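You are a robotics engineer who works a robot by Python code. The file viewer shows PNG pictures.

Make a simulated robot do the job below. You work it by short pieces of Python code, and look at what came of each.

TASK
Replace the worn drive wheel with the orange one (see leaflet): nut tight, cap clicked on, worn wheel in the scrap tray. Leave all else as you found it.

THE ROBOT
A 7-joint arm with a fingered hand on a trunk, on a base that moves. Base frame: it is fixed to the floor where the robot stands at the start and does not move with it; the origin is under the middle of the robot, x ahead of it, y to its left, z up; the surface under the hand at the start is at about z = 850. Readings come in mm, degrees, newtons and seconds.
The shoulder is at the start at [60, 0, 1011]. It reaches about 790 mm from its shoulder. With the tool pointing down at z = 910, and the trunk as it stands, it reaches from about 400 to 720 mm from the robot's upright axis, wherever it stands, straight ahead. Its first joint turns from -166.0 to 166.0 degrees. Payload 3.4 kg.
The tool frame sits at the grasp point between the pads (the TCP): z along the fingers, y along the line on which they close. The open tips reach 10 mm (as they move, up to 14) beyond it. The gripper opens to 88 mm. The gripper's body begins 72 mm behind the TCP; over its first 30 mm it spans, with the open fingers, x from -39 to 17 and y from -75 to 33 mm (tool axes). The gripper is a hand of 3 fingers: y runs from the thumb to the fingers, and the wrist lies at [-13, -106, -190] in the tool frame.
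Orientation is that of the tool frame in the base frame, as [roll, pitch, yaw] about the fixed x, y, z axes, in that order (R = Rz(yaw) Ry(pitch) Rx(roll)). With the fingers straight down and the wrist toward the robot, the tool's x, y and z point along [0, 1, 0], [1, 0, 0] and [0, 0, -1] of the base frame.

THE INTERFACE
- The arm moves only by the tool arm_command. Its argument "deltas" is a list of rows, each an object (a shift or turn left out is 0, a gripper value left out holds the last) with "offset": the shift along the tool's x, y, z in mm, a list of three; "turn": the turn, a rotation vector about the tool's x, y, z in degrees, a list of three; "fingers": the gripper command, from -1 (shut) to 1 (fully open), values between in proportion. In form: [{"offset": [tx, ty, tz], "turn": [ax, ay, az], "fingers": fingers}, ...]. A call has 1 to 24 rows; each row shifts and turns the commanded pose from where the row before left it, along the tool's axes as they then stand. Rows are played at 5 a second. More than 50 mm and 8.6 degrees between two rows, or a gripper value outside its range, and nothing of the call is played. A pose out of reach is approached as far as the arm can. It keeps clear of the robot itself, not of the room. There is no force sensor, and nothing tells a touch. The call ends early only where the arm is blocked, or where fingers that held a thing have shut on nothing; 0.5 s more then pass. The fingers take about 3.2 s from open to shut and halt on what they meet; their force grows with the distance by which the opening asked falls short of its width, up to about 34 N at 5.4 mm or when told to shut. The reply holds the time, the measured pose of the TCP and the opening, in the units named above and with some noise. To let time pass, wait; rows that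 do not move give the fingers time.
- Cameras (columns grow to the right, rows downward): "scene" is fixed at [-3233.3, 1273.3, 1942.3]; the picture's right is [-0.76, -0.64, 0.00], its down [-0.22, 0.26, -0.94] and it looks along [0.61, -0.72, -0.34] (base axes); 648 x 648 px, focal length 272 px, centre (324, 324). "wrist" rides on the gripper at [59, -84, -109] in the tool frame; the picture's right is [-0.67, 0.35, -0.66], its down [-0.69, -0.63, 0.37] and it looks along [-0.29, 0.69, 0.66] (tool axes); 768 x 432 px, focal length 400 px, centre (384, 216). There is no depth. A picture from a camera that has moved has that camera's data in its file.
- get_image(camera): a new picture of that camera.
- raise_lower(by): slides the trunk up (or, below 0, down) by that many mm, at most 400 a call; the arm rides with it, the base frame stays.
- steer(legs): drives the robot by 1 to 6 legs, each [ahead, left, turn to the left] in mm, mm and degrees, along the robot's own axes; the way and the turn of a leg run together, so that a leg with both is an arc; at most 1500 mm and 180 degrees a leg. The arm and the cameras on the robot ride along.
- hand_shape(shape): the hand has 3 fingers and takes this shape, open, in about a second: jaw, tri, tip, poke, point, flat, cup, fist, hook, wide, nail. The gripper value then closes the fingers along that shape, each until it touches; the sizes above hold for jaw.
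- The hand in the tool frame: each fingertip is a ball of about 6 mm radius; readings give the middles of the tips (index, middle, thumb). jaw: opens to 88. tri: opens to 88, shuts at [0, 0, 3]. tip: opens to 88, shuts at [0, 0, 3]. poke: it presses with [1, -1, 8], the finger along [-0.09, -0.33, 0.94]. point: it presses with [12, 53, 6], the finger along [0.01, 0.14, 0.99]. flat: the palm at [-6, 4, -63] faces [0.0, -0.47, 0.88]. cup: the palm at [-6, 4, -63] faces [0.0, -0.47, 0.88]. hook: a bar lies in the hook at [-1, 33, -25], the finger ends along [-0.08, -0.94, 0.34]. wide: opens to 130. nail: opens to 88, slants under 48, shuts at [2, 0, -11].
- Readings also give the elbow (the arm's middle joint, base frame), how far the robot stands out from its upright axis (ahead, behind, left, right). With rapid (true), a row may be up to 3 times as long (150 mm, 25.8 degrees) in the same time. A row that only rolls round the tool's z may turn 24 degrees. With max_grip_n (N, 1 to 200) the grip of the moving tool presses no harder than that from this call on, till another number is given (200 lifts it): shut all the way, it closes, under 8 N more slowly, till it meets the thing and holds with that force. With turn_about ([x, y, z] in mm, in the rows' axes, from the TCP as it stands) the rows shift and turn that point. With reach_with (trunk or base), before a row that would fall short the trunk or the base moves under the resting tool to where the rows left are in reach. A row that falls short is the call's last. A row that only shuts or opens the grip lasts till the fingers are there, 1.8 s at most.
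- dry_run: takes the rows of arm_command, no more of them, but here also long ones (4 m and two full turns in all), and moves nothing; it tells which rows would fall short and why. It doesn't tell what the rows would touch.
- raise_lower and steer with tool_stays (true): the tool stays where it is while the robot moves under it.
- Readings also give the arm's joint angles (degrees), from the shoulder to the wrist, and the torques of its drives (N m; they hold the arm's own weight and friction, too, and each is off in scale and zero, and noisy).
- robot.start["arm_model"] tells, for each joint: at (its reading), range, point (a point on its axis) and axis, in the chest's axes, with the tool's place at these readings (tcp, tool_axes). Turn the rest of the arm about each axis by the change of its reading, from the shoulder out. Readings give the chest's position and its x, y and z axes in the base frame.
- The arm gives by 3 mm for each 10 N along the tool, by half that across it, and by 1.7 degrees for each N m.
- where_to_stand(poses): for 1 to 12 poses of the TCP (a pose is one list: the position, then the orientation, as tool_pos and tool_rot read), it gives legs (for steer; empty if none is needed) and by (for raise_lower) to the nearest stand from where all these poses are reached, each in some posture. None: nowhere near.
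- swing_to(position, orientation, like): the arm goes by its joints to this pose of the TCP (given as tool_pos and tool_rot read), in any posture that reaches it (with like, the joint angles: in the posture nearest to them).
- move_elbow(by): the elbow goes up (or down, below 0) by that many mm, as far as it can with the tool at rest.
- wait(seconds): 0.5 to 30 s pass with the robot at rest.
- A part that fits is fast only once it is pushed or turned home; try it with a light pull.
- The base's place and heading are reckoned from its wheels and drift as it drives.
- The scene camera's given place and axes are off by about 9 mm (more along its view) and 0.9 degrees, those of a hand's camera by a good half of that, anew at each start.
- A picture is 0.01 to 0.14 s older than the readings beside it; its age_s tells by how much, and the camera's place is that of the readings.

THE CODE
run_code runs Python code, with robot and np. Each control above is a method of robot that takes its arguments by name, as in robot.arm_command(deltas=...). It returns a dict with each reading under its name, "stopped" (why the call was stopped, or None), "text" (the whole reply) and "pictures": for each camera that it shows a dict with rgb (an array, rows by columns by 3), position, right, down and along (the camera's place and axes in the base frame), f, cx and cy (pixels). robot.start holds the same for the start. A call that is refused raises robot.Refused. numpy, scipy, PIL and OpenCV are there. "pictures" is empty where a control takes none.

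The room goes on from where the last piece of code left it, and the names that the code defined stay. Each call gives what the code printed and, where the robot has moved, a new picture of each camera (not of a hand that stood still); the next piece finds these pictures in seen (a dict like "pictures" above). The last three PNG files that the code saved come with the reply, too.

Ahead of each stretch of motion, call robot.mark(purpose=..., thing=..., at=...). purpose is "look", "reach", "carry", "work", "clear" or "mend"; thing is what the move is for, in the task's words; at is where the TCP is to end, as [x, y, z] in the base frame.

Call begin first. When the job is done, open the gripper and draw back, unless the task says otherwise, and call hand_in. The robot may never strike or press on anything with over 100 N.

Request:
begin()

```text
The code runs in /workdir/runs/start0.
time: 0.0
tool_pos: [269.6, 349.5, 1091.2]
tool_rot: [179.8, 0.1, 90.1]
opening: 87.4
shape: jaw
fingertips: [[5.6, 48.9, 1.7], [-8.4, 50.5, 2.8], [0.0, -49.2, 0.5]]
joint angles: [29.4, -25.0, 82.2, 93.4, -5.9, 68.5, 58.0]
joint torques: [-0.38, 1.95, -3.53, -4.44, -0.32, -0.23, -0.05]
elbow: [-15.2, 80.3, 1251.4]
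trunk travel left (down, up): [-484.0, 106.0]
robot x, y, heading: [-0.4, -2.9, -0.3]
stands out: [332.0, 245.0, 427.0, 237.0]
chest position: [-1.5, 0.7, 1010.8]
chest axes: [[1.0, 0.0, 0.0009], [0.0, 1.0, -0.0011], [-0.0009, 0.0011, 1.0]]
at 0 s; pictures: scene, wrist
```

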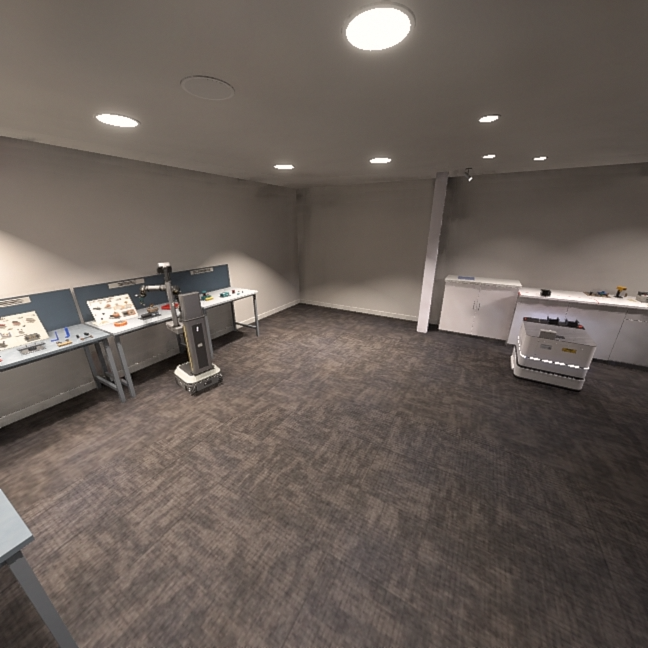

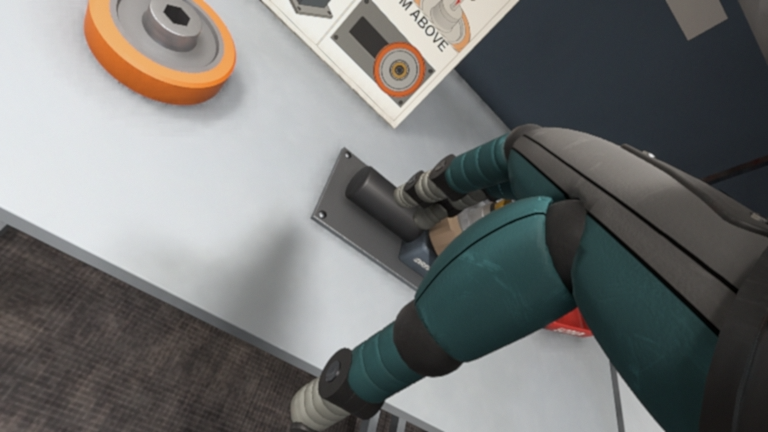

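```python
from PIL import Image
import json
s=robot.start
print({k:v for k,v in s.items() if k not in('pictures','text')})
for c,p in s['pictures'].items():
    print(c,{k:v for k,v in p.items() if k!='rgb'})
im=Image.fromarray(s['pictures']['scene']['rgb'])
im.crop((60,240,280,400)).resize((1320,960),Image.LANCZOS).save('a.png')
Image.fromarray(s['pictures']['wrist']['rgb']).resize((1536,864),Image.LANCZOS).save('b.png')
```

```text
{'stopped': None, 'time': 0.0, 'tool_pos': [269.6, 349.5, 1091.2], 'tool_rot': [179.8, 0.1, 90.1], 'opening': 87.4, 'shape': 'jaw', 'fingertips': [[5.6, 48.9, 1.7], [-8.4, 50.5, 2.8], [0.0, -49.2, 0.5]], 'joint angles': [29.4, -25.0, 82.2, 93.4, -5.9, 68.5, 58.0], 'joint torques': [-0.38, 1.95, -3.53, -4.44, -0.32, -0.23, -0.05], 'elbow': [-15.2, 80.3, 1251.4], 'trunk travel left (down, up)': [-484.0, 106.0], 'robot x, y, heading': [-0.4, -2.9, -0.3], 'stands out': [332.0, 245.0, 427.0, 237.0], 'chest position': [-1.5, 0.7, 1010.8], 'chest axes': [[1.0, 0.0, 0.0009], [0.0, 1.0, -0.0011], [-0.0009, 0.0011, 1.0]], 'arm_model': {'at': [29.37, -25.01, 82.21, 93.36, -5.92, 68.46, 57.99], 'range': [[-164.0, 164.0], [-84.0, 118.0], [-147.0, 147.0], [2.0, 147.0], [-164.0, 164.0], [-115.0, 115.0], [-172.0, 172.0]], 'point': [[60.8, -0.9, -153.2], [60.9, -1.1, 0.3], [32.2, 15.0, 71.1], [-14.5, 80.1, 238.4], [35.1, 167.3, 269.9], [164.7, 334.1, 270.9], [206.8, 334.2, 215.0]], 'axis': [[-0.0009, 0.0011, -1.0], [0.4905, 0.8714, 0.0005], [-0.3676, 0.2064, 0.9068], [-0.7163, 0.559, -0.4176], [0.6136, 0.7896, 0.0044], [-0.6782, 0.5299, -0.5091], [0.6014, 0.0021, -0.799]], 'slides': [False, False, False, False, False, False, False], 'tcp': [270.5, 347.2, 81.0], 'tool_axes': [[-0.0014, 1.0, 0.0016], [1.0, 0.0014, -0.0005], [-0.0005, 0.0016, -1.0]]}}
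scene {'position': array([-3233.3,  1273.3,  1942.3]), 'right': array([-0.7649, -0.6442,  0.    ]), 'down': array([-0.2176,  0.2584, -0.9412]), 'along': array([ 0.6063, -0.7199, -0.3379]), 'f': 271.9, 'cx': 324.0, 'cy': 324.0, 'age_s': 0.035}
wrist {'position': array([ 184.4,  408.6, 1200.2]), 'right': array([ 0.3501, -0.6685,  0.6562]), 'down': array([-0.6282, -0.6872, -0.3649]), 'along': array([ 0.6949, -0.2845, -0.6605]), 'f': 399.8, 'cx': 384.0, 'cy': 216.0, 'age_s': 0.031}
at 0 s; pictures: a.png, b.png
```

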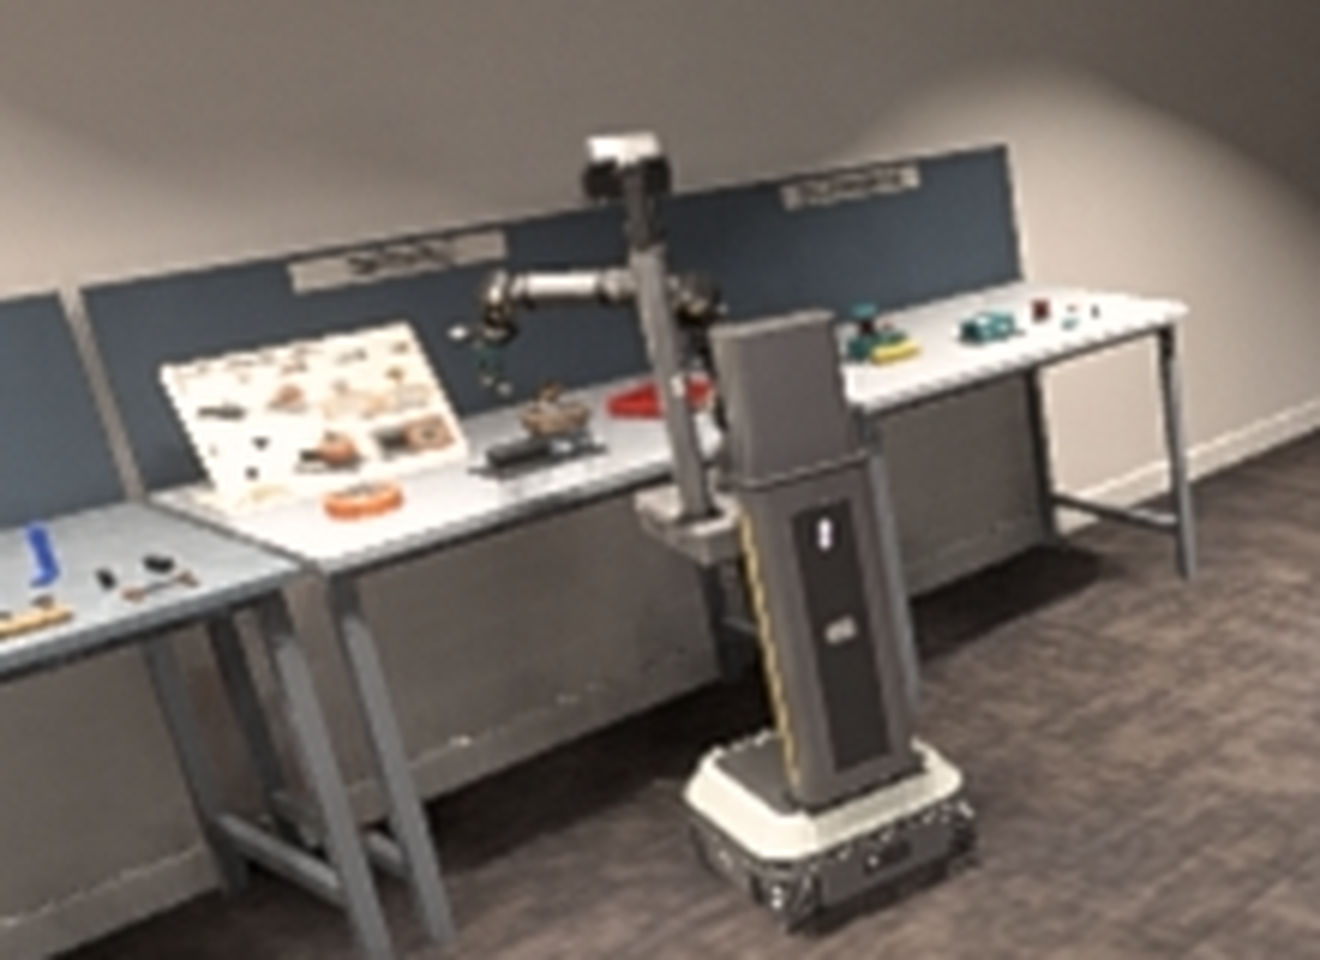

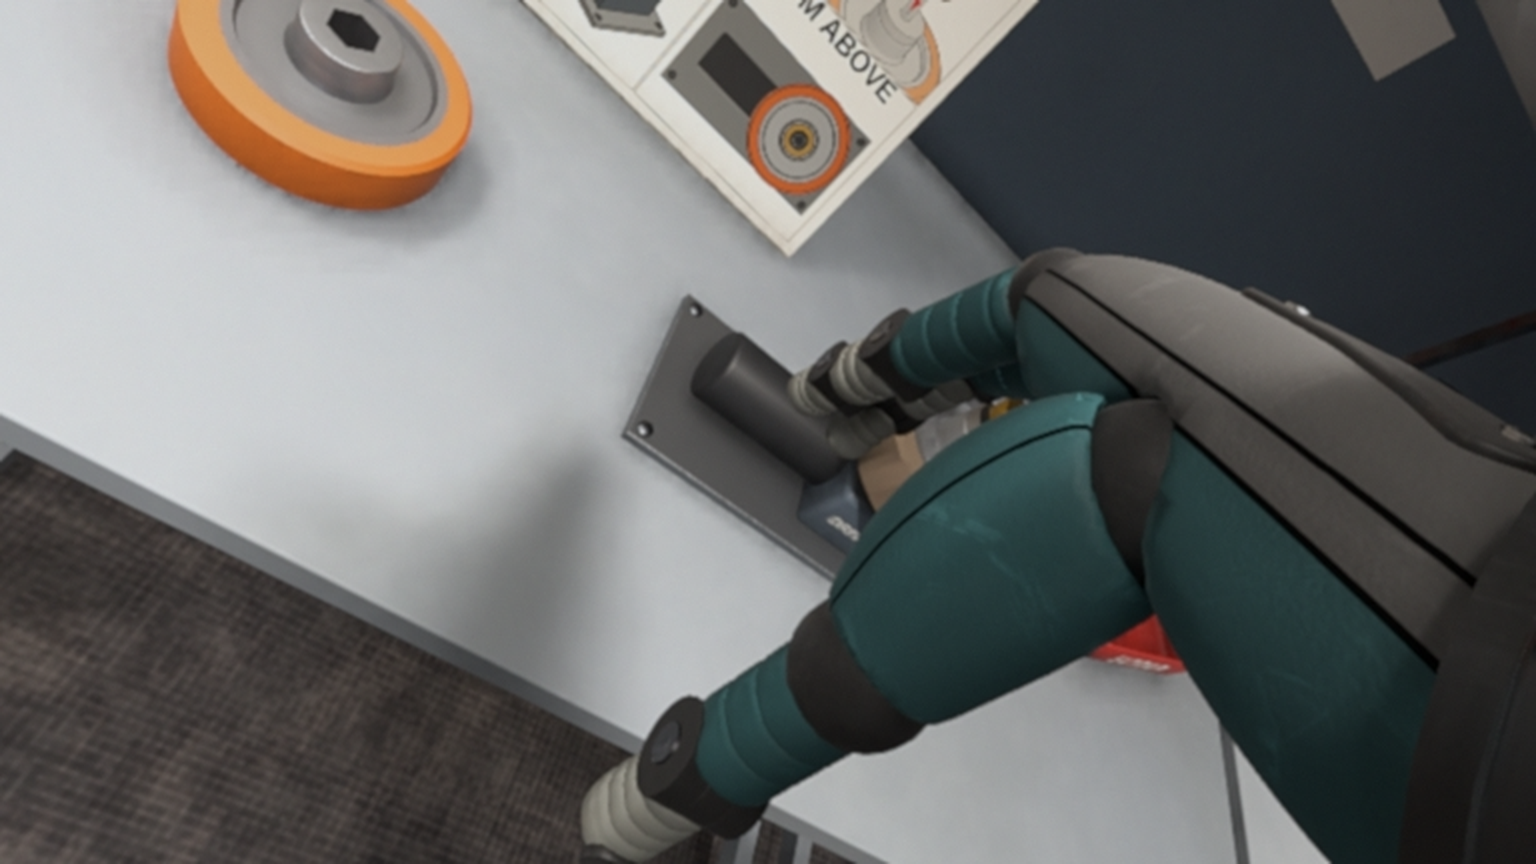

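```python
from scipy.spatial.transform import Rotation as Rot
import cv2
np.set_printoptions(precision=2,suppress=True,linewidth=160)
def ray(p,u,v):
    d=p['along']+p['right']*(u-p['cx'])/p['f']+p['down']*(v-p['cy'])/p['f']
    return d/np.linalg.norm(d)
def bp(p,u,v,z=850):
    d=ray(p,u,v); return p['position']+d*(z-p['position'][2])/d[2]
def proj(p,X):
    d=np.asarray(X,float)-p['position']
    a=d@p['along']
    return np.stack([p['cx']+p['f']*(d@p['right'])/a,p['cy']+p['f']*(d@p['down'])/a],-1)
def tri(obs):
    A=np.zeros((3,3));b=np.zeros(3)
    for p,u,v in obs:
        d=ray(p,u,v);M=np.eye(3)-np.outer(d,d);A+=M;b+=M@p['position']
    X=np.linalg.solve(A,b)
    return X,[np.round(proj(p,X)-[u,v],1) for p,u,v in obs]
W0=s['pictures']['wrist'];S0=s['pictures']['scene']
for n,(u,v,z) in dict(edge1=(0,208,850),edge2=(320,372,850),edge3=(440,430,850),hub=(177,15,890),pl1=(345,148,855),pl2=(311,217,855),pl3=(416,290,855),leaf=(395,128,850),leaf2=(262,0,850),tray=(590,336,850),nut=(503,204,950),back=(457,68,850),back2=(508,128,850),side=(610,360,850),side2=(622,430,850)).items():
    print(n,bp(W0,u,v,z))
for n,(u,v,z) in dict(wheel=(362,497,870),nut=(551,390,960),tray=(650,400,860),c=(325,572,850),lf=(228,500,850),lf2=(467,455,850),c2=(1190,310,850)).items():
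    print(n,bp(S0,60+u/6,240+v/6,z))
```

```text
edge1 [285.69 509.92 850.  ]
edge2 [336.27 236.71 850.  ]
edge3 [371.3   66.62 850.  ]
hub [499.41 563.21 890.  ]
pl1 [584.39 355.24 855.  ]
pl2 [462.51 336.06 855.  ]
pl3 [494.41 170.87 855.  ]
leaf [709.46 314.13 850.  ]
leaf2 [673.85 562.05 850.  ]
tray [ 741.21 -268.6   850.  ]
nut [634.95 153.65 950.  ]
back [1040.36  277.21  850.  ]
back2 [1060.01   91.94  850.  ]
side [ 738.86 -348.3   850.  ]
side2 [ 611.29 -382.08  850.  ]
wheel [557.22 507.38 870.  ]
nut [758.41  81.93 960.  ]
tray [ 887.5  -158.19  860.  ]
c [206.18 659.33 850.  ]
lf [811.2  670.89 850.  ]
lf2 [776.18 262.3  850.  ]
c2 [  715.38 -1602.98   850.  ]
at 0 s; pictures: none, as the robot has not moved
```

```python
from scipy.spatial.transform import Slerp
def RM(rpy): return Rot.from_euler('xyz',rpy,degrees=True).as_matrix()
def RPY(R): return Rot.from_matrix(R).as_euler('xyz',degrees=True)
def Rz(a): return Rot.from_euler('z',a,degrees=True).as_matrix()
def Ry(a): return Rot.from_euler('y',a,degrees=True).as_matrix()
def Rx(a): return Rot.from_euler('x',a,degrees=True).as_matrix()
R0=np.array([[0,1,0],[1,0,0],[0,0,-1.]])
def ori(yaw,tilt=0): return Rz(yaw)@Ry(-tilt)@R0
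class St: pass
st=St(); st.p=np.array(s['tool_pos']); st.R=RM(s['tool_rot']); st.last=s; st.log=[]
def show(r,full=False):
    print('t',r['time'],'pos',r['tool_pos'],'rot',r['tool_rot'],'open',r['opening'],'stopped',r['stopped'])
    print('   q',r['joint angles'],'tau',r['joint torques'])
    print('   cmd',st.p,RPY(st.R),'tips',r['fingertips'],'chest',r['chest position'])
def rows_from(poses,p=None,R=None):
    p=st.p.copy() if p is None else p.copy(); R=st.R.copy() if R is None else R.copy(); rows=[]
    for q in poses:
        P,Q=np.asarray(q[0],float),q[1]
        row={'offset':[float(x) for x in R.T@(P-p)],'turn':[float(x) for x in Rot.from_matrix(R.T@Q).as_rotvec(degrees=True)]}
        if len(q)>2 and q[2] is not None: row['fingers']=float(q[2])
        rows.append(row);p,R=P,Q
    return rows
def path(wps,v=35,w=7,p=None,R=None,ease=True,blend=0,f=None):
    """wps: list of (pos,R). returns poses sampled with eased speed"""
    p=st.p if p is None else p; R=st.R if R is None else R
    P=[np.asarray(p,float)]+[np.asarray(x[0],float) for x in wps]; Q=[R]+[x[1] for x in wps]
    L=[0]
    for i in range(1,len(P)):
        L.append(L[-1]+max(np.linalg.norm(P[i]-P[i-1])/v,np.degrees(Rot.from_matrix(Q[i-1].T@Q[i]).magnitude())/w,1e-3))
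    L=np.array(L);T=L[-1];sl=Slerp(L,Rot.from_matrix(Q));P=np.array(P)
    n=int(np.ceil(T+(1.5 if ease and T>1.5 else 0)))
    wts=np.ones(n)
    if ease and n>=4: wts[0]=.5;wts[-1]=.35;wts[-2]=.75;wts[1]=min(wts[1],.9)
    ts=np.clip(np.cumsum(wts)/wts.sum()*T,0,T)
    def at(t): return np.array([np.interp(t,L,P[:,k]) for k in range(3)])
    out=[]
    for t in ts:
        b=min(blend,t,T-t)
        X=np.mean([at(t+d) for d in np.linspace(-b,b,9)],0) if b>0 else at(t)
        out.append([X,sl(t).as_matrix(),None])
    if f is not None: out[0][2]=f
    return out
def play(poses,quiet=False,**kw):
    r=None
    for i in range(0,len(poses),24):
        ch=poses[i:i+24]
        r=robot.arm_command(deltas=rows_from(ch),**kw)
        st.last=r; st.log.append(r)
        if r['stopped']:
            print('STOPPED',r['text']); st.p=np.array(r['tool_pos']);st.R=RM(r['tool_rot']);break
        st.p=np.asarray(ch[-1][0],float).copy();st.R=ch[-1][1].copy()
    if not quiet: show(r)
    return r
def dry(poses):
    return robot.dry_run(deltas=rows_from(poses[:24]))['text']
def save(p,name,box=None,k=2):
    im=Image.fromarray(p['rgb'])
    if box: im=im.crop(box)
    im.resize((int(im.width*k),int(im.height*k)),Image.BICUBIC).save(name)
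ps=path([((520,430,1135),ori(13,22))])
print(len(ps),dry(ps))
```

```text
10 every row is in reach
fingertips at the last pose, as now bent (base frame): [[564.0, 444.0, 1151.0], [568.0, 431.0, 1150.0], [475.0, 418.0, 1115.0]]
at 0 s; pictures: scene, wrist
```

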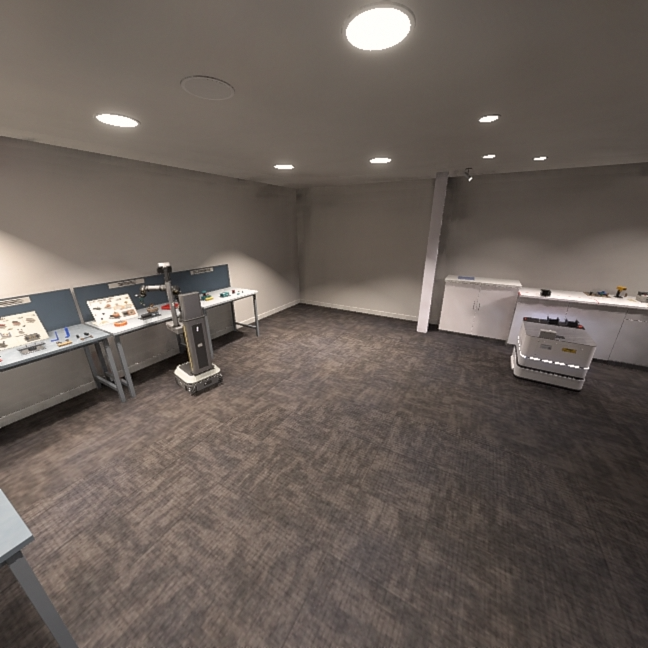

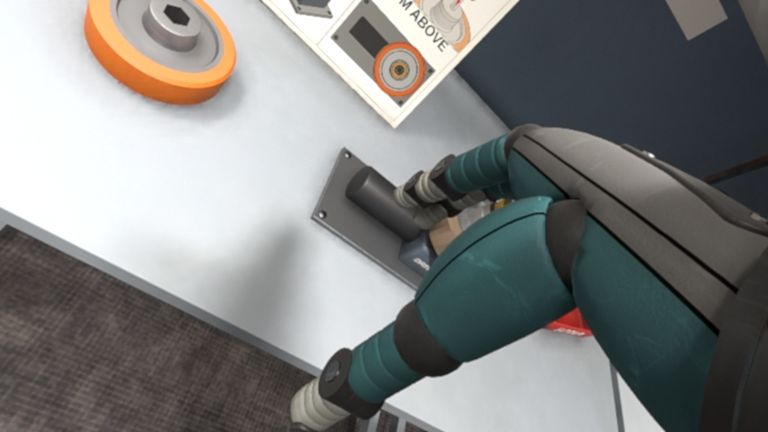

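```python
robot.mark(purpose='look',thing='leaflet',at=[520,430,1135])
r=play(ps)
print(r['pictures'].keys())
def grab(n=4,cam='wrist'):
    ims=[robot.get_image(camera=cam)['pictures'][cam] for i in range(n)]
    p=dict(ims[-1]); p['rgb']=np.mean([i['rgb'] for i in ims],0).round().astype(np.uint8)
    for k in('position','right','down','along'): p[k]=np.mean([i[k] for i in ims],0)
    return p
W1=grab(); save(W1,'a.png')
```

```text
t 3.3 pos [519.5, 428.7, 1134.3] rot [158.4, -0.5, 103.1] open 87.7 stopped None
   q [101.6, -44.2, 119.9, 50.2, 11.8, 47.5, 31.1] tau [-0.16, 7.77, -4.0, -4.03, -0.17, -0.36, -0.06]
   cmd [ 520.  430. 1135.] [158.   0. 103.] tips [[5.6, 48.9, 1.7], [-8.4, 50.5, 2.8], [0.0, -49.2, 0.5]] chest [-1.0, 0.9, 1010.9]
dict_keys([])
at 3 s; pictures: scene, wrist, a.png
```

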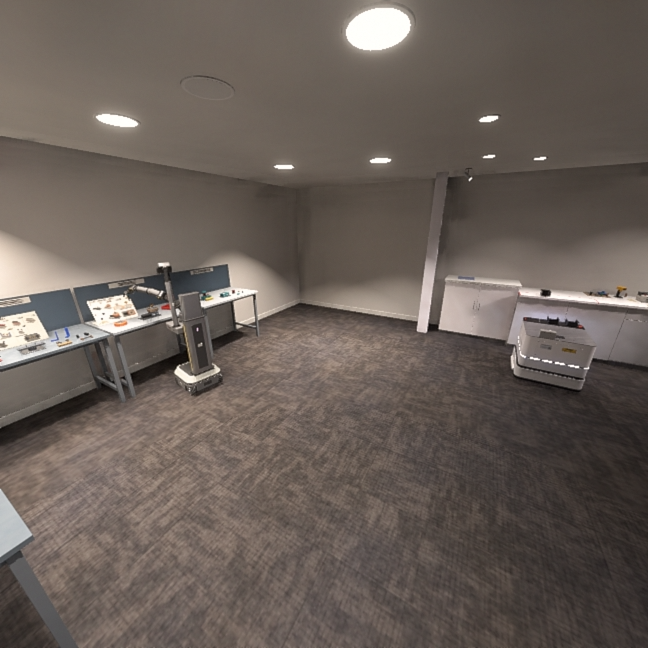

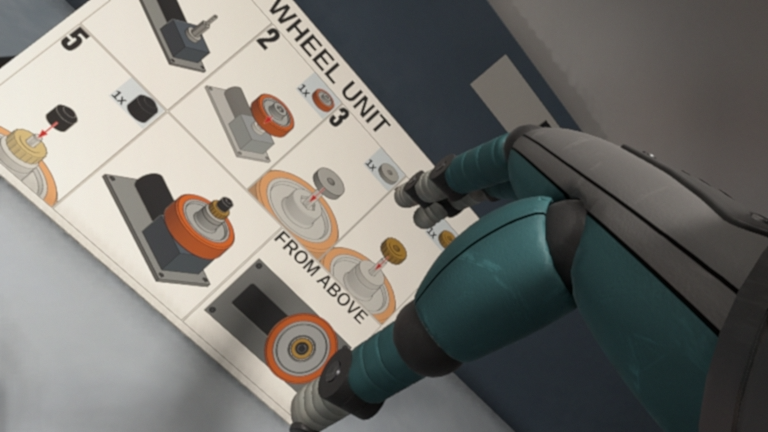

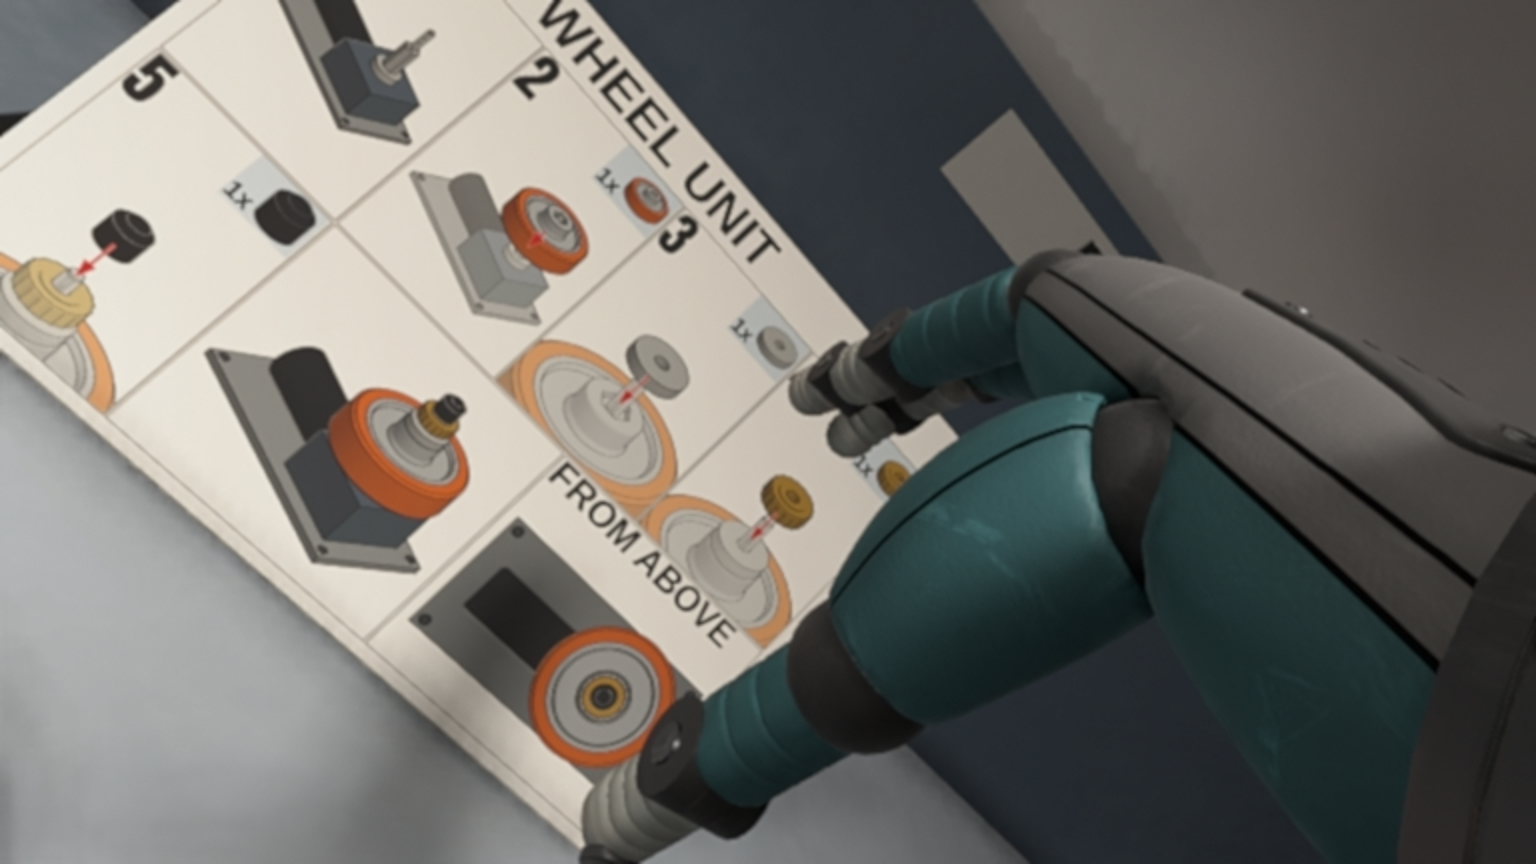

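```python
def virt(p,uv=None,X=None,fov=20,size=(1000,1000),name=None,up=(0,0,1),gain=1):
    """upright virtual zoom camera"""
    a=ray(p,*uv) if uv is not None else (np.asarray(X,float)-p['position'])
    a=a/np.linalg.norm(a); rr=np.cross(a,up); rr/=np.linalg.norm(rr); dd=np.cross(a,rr)
    f=size[0]/2/np.tan(np.radians(fov/2))
    U,V=np.meshgrid(np.arange(size[0])+.5,np.arange(size[1])+.5)
    D=a+((U-size[0]/2)/f)[...,None]*rr+((V-size[1]/2)/f)[...,None]*dd
    m=proj(p,p['position']+D).astype(np.float32)-.5
    im=cv2.remap(p['rgb'],m[...,0],m[...,1],cv2.INTER_CUBIC)
    if gain!=1: im=(255*(im/255.)**(1/gain)).astype(np.uint8)
    q=dict(rgb=im,position=p['position'],right=rr,down=dd,along=a,f=f,cx=size[0]/2,cy=size[1]/2)
    if name: Image.fromarray(im).save(name)
    return q
virt(W1,(250,170),fov=75,size=(1500,1100),name='a.png');
virt(W1,(190,35),fov=14,name='b.png');
virt(W1,(185,230),fov=22,name='c.png');
```

```text
at 3 s; pictures: a.png, b.png, c.png
```

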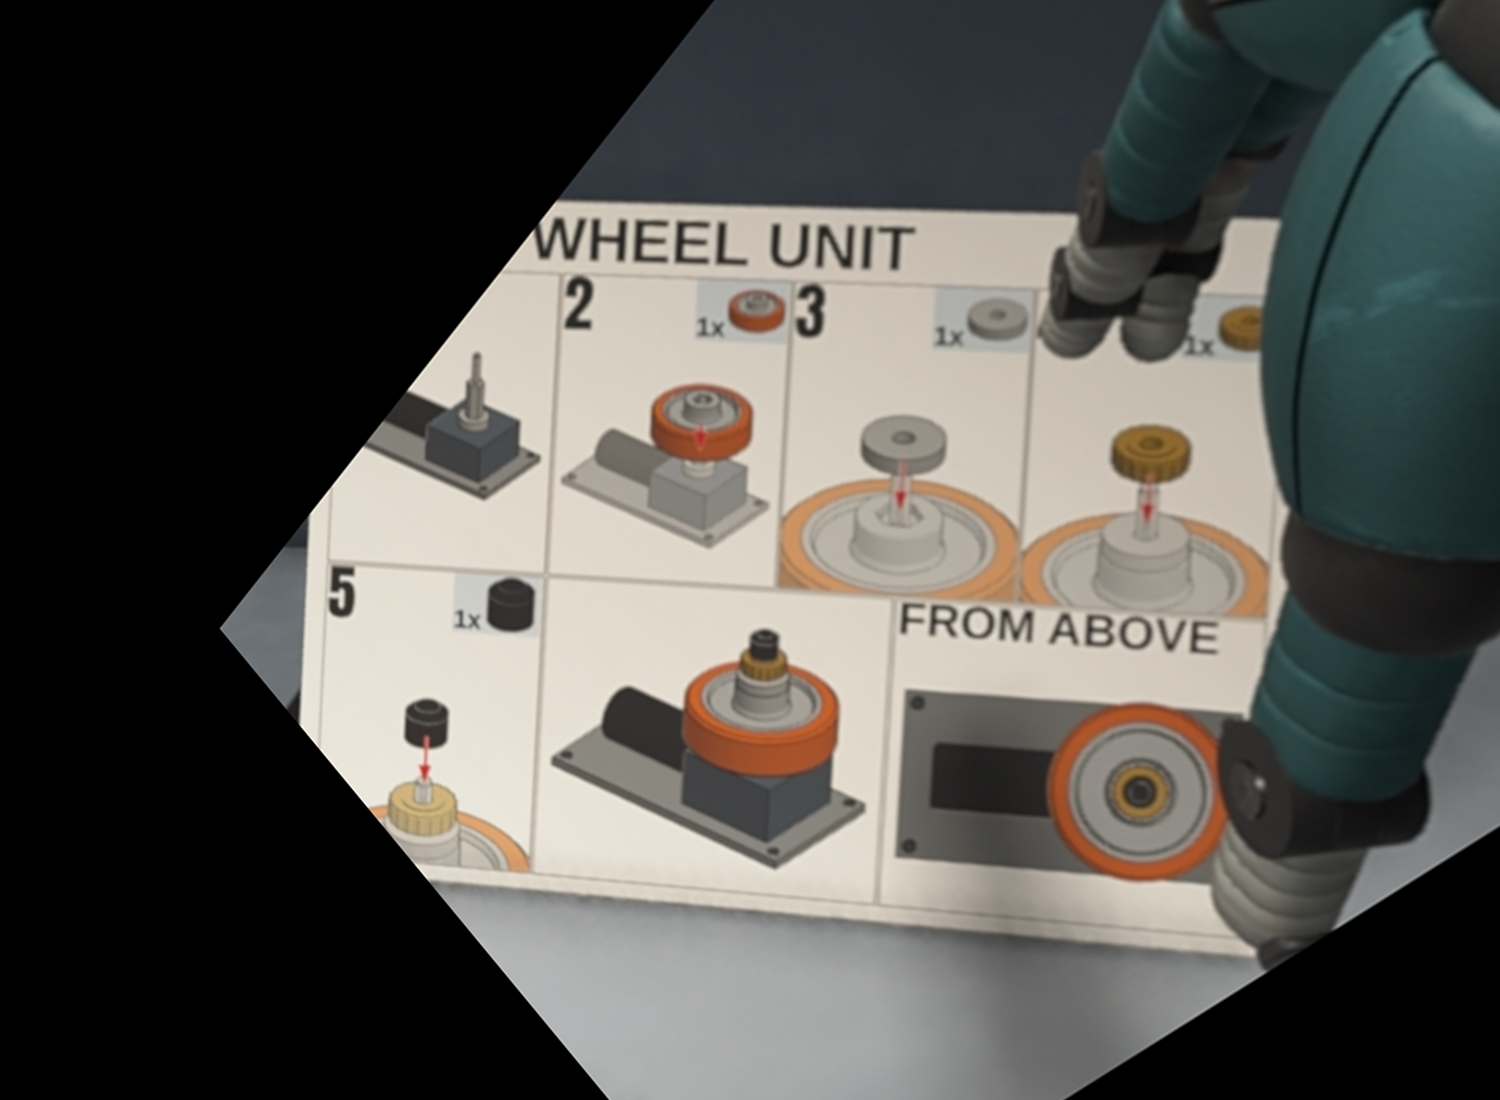

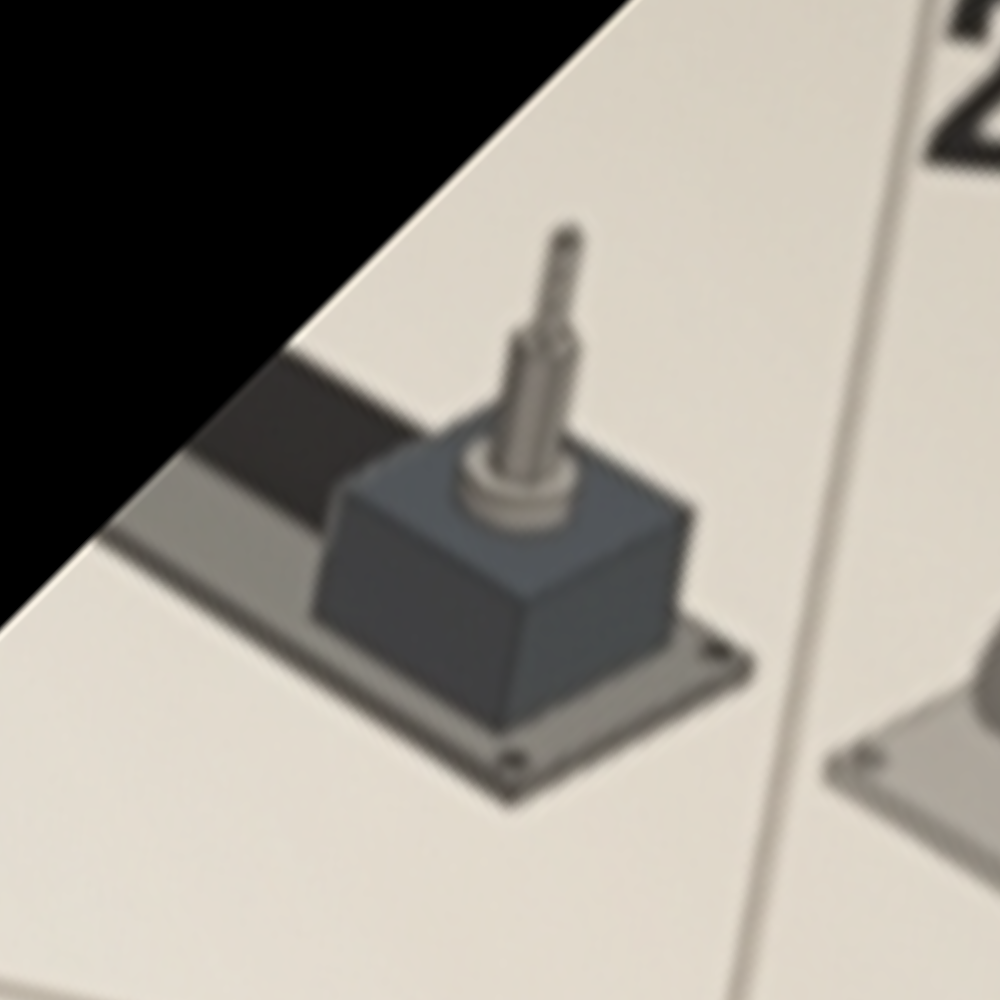

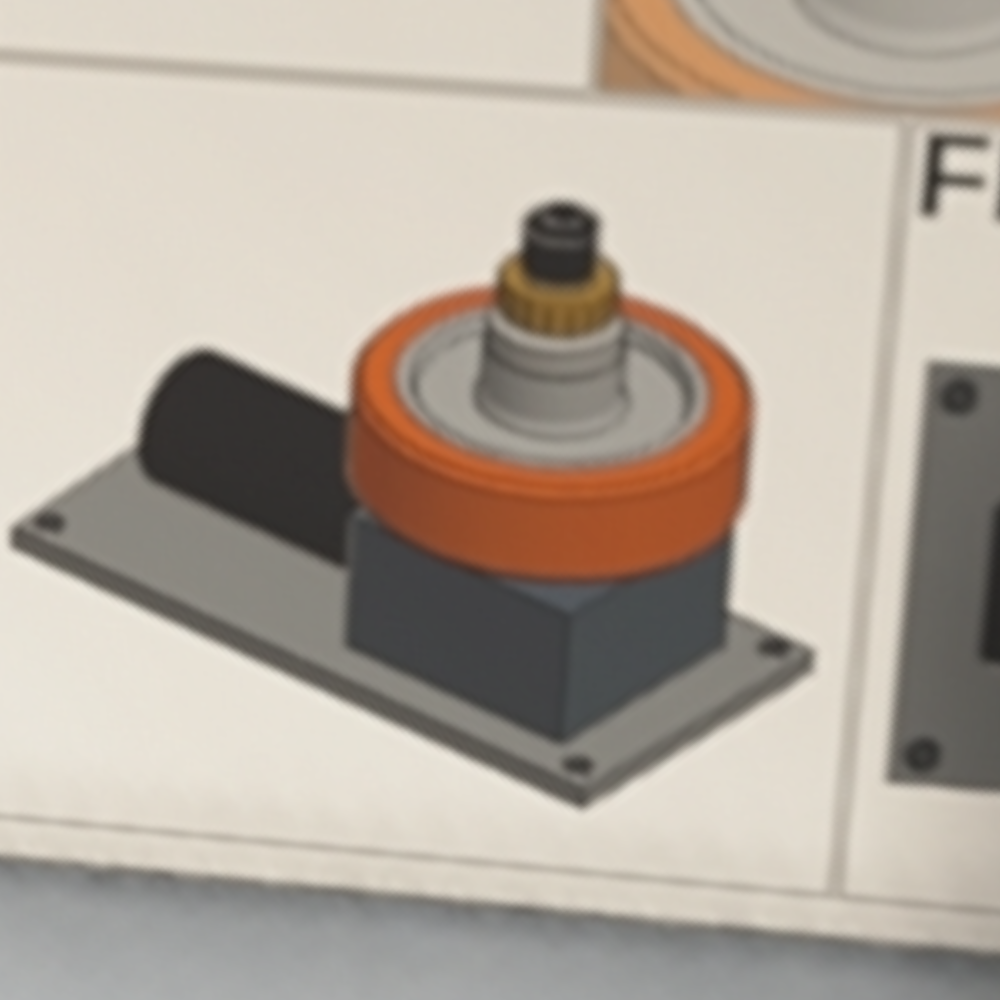

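```python
robot.mark(purpose='reach',thing='cap',at=[500,160,1090])
ps=path([((500,160,1090),ori(11,0))],f=0.2)
r=play(ps)
W2=grab(); save(W2,'a.png')
```

```text
t 6.0 pos [498.3, 159.3, 1087.2] rot [-179.9, -0.4, 100.9] open 53.4 stopped None
   q [98.1, -7.2, 113.3, 91.4, 3.9, 49.0, 5.1] tau [-0.16, 2.27, -1.05, -5.22, 0.02, -0.28, 0.0]
   cmd [ 500.  160. 1090.] [180.   0. 101.] tips [[5.1, 32.0, 4.0], [-8.4, 32.2, 3.2], [0.8, -33.4, 3.2]] chest [-1.0, 0.4, 1010.5]
at 6 s; pictures: scene, wrist, a.png
```

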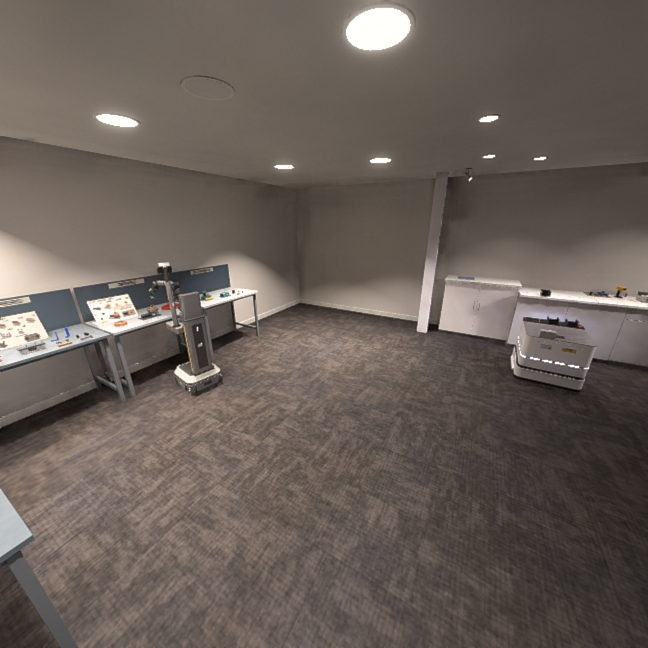

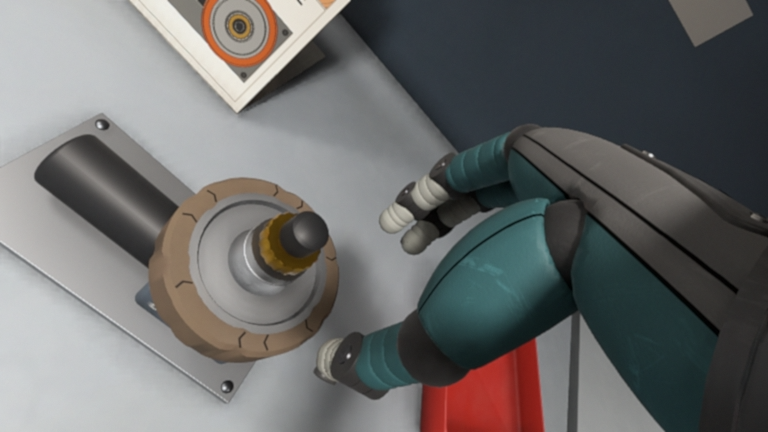

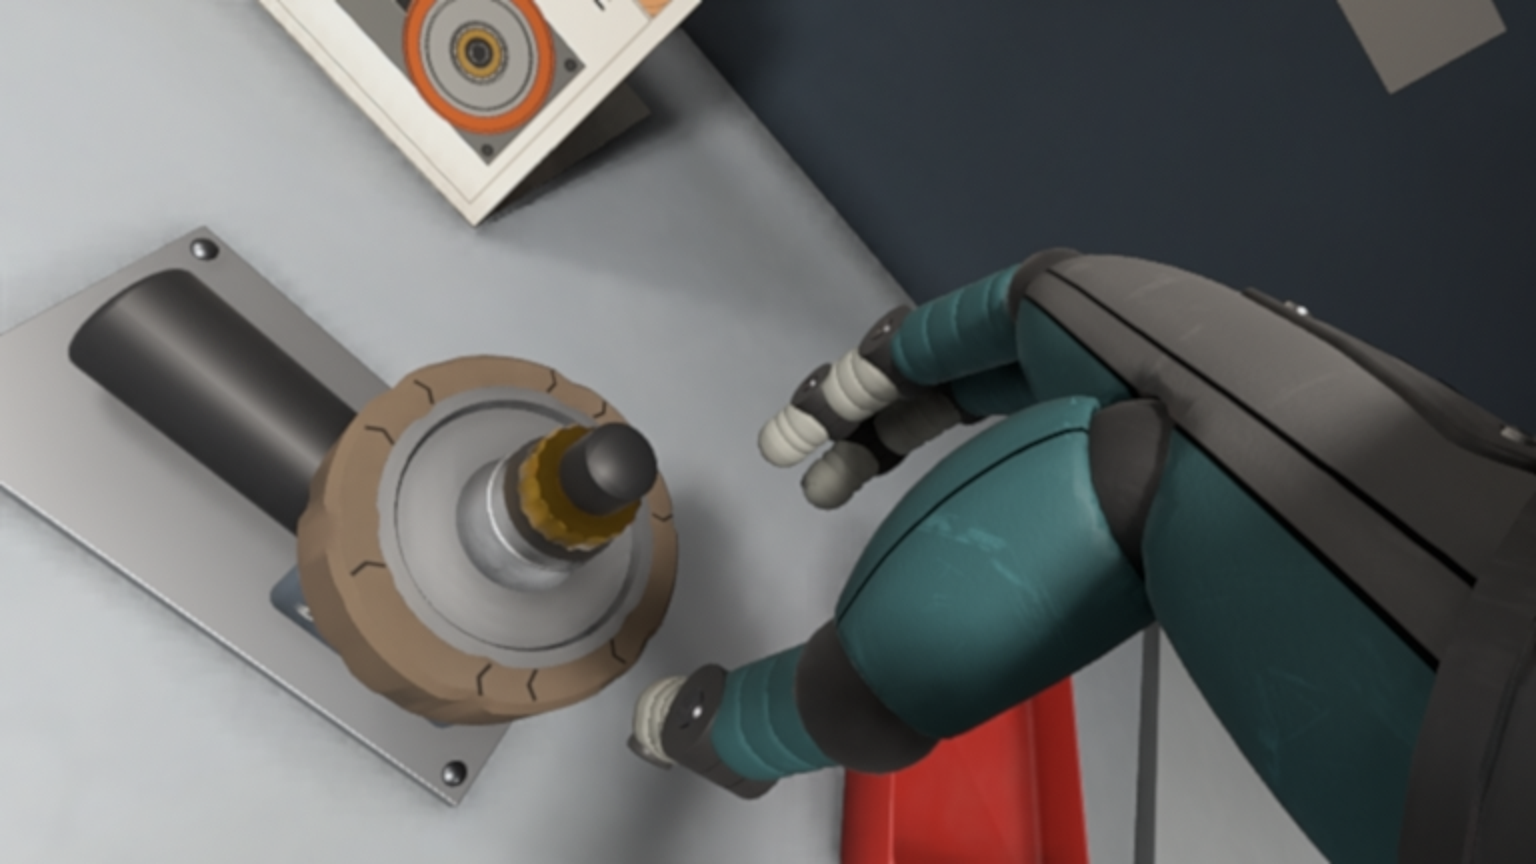

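```python
rs=[robot.get_image(camera='wrist') for i in range(6)]
print(rs[0].keys())
print(rs[0]['text'])
for r_ in rs: print(r_.get('tool_pos'),r_.get('tool_rot'),r_['pictures']['wrist']['position'],np.round(r_['pictures']['wrist']['along'],4).tolist())
for W,r_ in((W0,s),(W1,st.log[0]),(W2,st.log[1])):
    R=RM(r_['tool_rot']);p=np.array(r_['tool_pos'])
    print(R.T@(W['position']-p),(R.T@np.c_[W['right'],W['down'],W['along']]).T.round(4).tolist())
    print(proj(W,p+np.array(r_['fingertips'])@R.T))
print(tri([(W0,347.5,155),(W2,102,124.5)]))
print(tri([(W0,395,128),(W2,237.5,113)]))
print(tri([(W0,399.3,69.6),(W2,239.5,26.3),(W1,301.8,348.3)]))
save(W2,'a.png',(130,160,450,400),4)
save(W0,'b.png',(290,0,610,240),4)
```

```text
dict_keys(['stopped', 'text', 'taken', 'pictures'])
taken
None None [ 406.9  199.7 1197. ] [0.7341, -0.1466, -0.6631]
None None [ 406.9  199.7 1197. ] [0.7341, -0.1466, -0.6631]
None None [ 406.9  199.7 1197. ] [0.7341, -0.1466, -0.6631]
None None [ 406.9  199.7 1197. ] [0.7341, -0.1466, -0.6631]
None None [ 406.9  199.7 1197. ] [0.7341, -0.1466, -0.6631]
None None [ 406.9  199.7 1197. ] [0.7341, -0.1466, -0.6631]
[  59.06  -84.72 -109.4 ] [[-0.6703, 0.3512, -0.6538], [-0.6855, -0.6307, 0.3639], [-0.2846, 0.6921, 0.6634]]
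[[406.31 200.14]
 [425.32 219.83]
 [314.76 419.15]]
[  60.25  -82.53 -108.91] [[-0.6678, 0.3458, -0.6592], [-0.6867, -0.6279, 0.3661], [-0.2873, 0.6972, 0.6568]]
[[404.05 205.98]
 [423.16 225.68]
 [311.57 431.16]]
[  57.72  -82.3  -109.26] [[-0.6693, 0.3472, -0.6568], [-0.6851, -0.6304, 0.3648], [-0.2874, 0.6943, 0.6599]]
[[385.23 228.55]
 [407.49 248.74]
 [323.68 373.95]]
(array([574.75, 347.7 , 858.43]), [array([ 0. , -0.1]), array([0. , 0.2])])
(array([697.18, 315.93, 857.56]), [array([-0.1,  0.4]), array([ 0.2, -0.6])])
(array([724.85, 376.01, 910.46]), [array([-0.8, -0.3]), array([ 1.3, -1. ]), array([0. , 1.4])])
at 6 s; pictures: a.png, b.png
```

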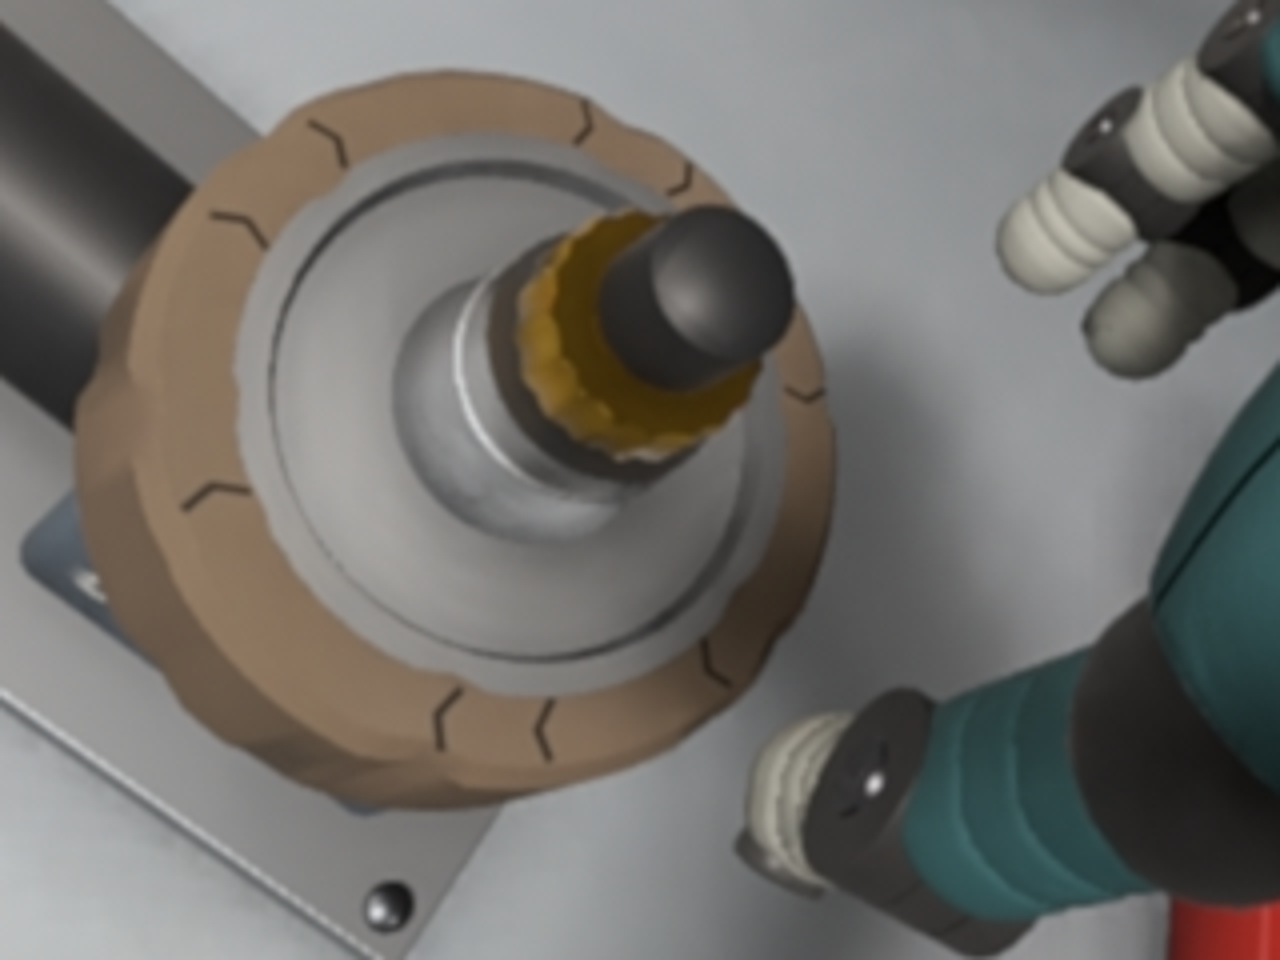

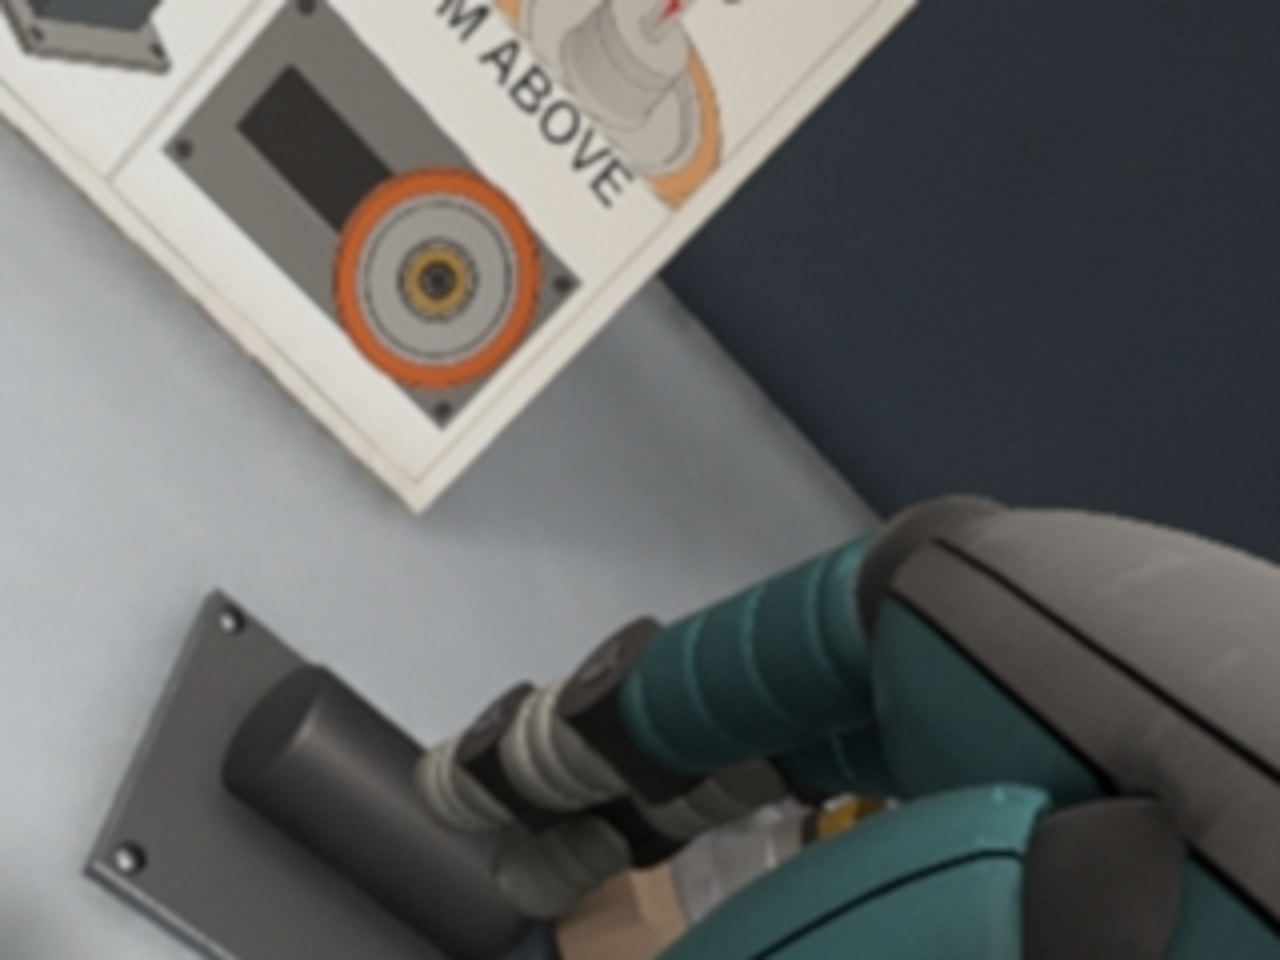

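```python
# leaflet plane from SIFT matches
def sift(p,k=2):
    g=cv2.cvtColor(cv2.resize(p['rgb'],None,fx=k,fy=k,interpolation=cv2.INTER_CUBIC),cv2.COLOR_RGB2GRAY)
    kp,d=cv2.SIFT_create(contrastThreshold=0.02).detectAndCompute(g,None)
    return (np.array([x.pt for x in kp])+.5)/k,d
def match(a,b,th=3):
    pa,da=sift(a);pb,db=sift(b)
    ms=cv2.BFMatcher().knnMatch(da,db,k=2);out=[]
    for m,n in ms:
        if m.distance<.8*n.distance:
            X,e=tri([(a,*pa[m.queryIdx]),(b,*pb[m.trainIdx])])
            if np.abs(e).max()<th and (X-a['position'])@a['along']>80: out.append((pa[m.queryIdx],pb[m.trainIdx],X,e))
    return out
m01=match(W0,W1);m12=match(W1,W2);m02=match(W0,W2)
print(len(m01),len(m12),len(m02))
P=np.array([m[2] for m in m01+m12+m02]);P=P[(P[:,0]>650)&(P[:,0]<900)&(P[:,2]>850)&(P[:,1]>300)&(P[:,2]<1100)]
for it in range(4):
    c=P.mean(0);n=np.linalg.svd(P-c)[2][2];d=(P-c)@n;P=P[abs(d)<max(2*d.std(),2)]
n=n*np.sign(n[2]);print(c,n,len(P),d.std())
ex=np.cross([0,0,1],n);ex/=np.linalg.norm(ex);ey=np.cross(ex,n)
print(ex,ey)
def ortho(p,c,ex,ey,w,h,k,name=None):
    U,V=np.meshgrid((np.arange(int(w*k))+.5)/k-w/2,(np.arange(int(h*k))+.5)/k-h/2)
    m=proj(p,np.asarray(c,float)+U[...,None]*np.asarray(ex,float)+V[...,None]*np.asarray(ey,float)).astype(np.float32)-.5
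    im=cv2.remap(p['rgb'],m[...,0],m[...,1],cv2.INTER_CUBIC)
    if name: Image.fromarray(im).save(name)
    return im
def onplane(p,u,v,c,n):
    d=ray(p,u,v);return p['position']+d*((c-p['position'])@n)/(d@n)
LC,LN,LX,LY=c,n,ex,ey
ortho(W1,onplane(W1,280,330,c,n),ex,ey,170,110,8,'a.png')
ortho(W1,onplane(W1,180,225,c,n),ex,ey,150,130,8,'b.png')
ortho(W1,onplane(W1,180,30,c,n),ex,ey,120,120,8,'c.png')
for nme,(W,u,v) in dict(fl=(W0,344.5,147.5),nl=(W0,311,216),fl2=(W2,103,113),nr=(W2,228.5,401),r=(W2,253,364),s_nl=(W0,321.7,214.5),s_nr=(W2,227.3,386.7)).items(): print(nme,bp(W,u,v,856))
```

```text
60 5 17
[749.88 398.29 947.05] [-0.81 -0.06  0.58] 60 3.237921527588836
[ 0.07 -1.    0.  ] [-0.58 -0.04 -0.82]
fl [583.2 356.3 856. ]
nl [462.72 336.95 856.  ]
fl2 [583.21 357.75 856.  ]
nr [508.69 111.79 856.  ]
r [541.1  117.67 856.  ]
s_nl [474.95 328.24 856.  ]
s_nr [514.87 120.39 856.  ]
at 6 s; pictures: a.png, b.png, c.png
```

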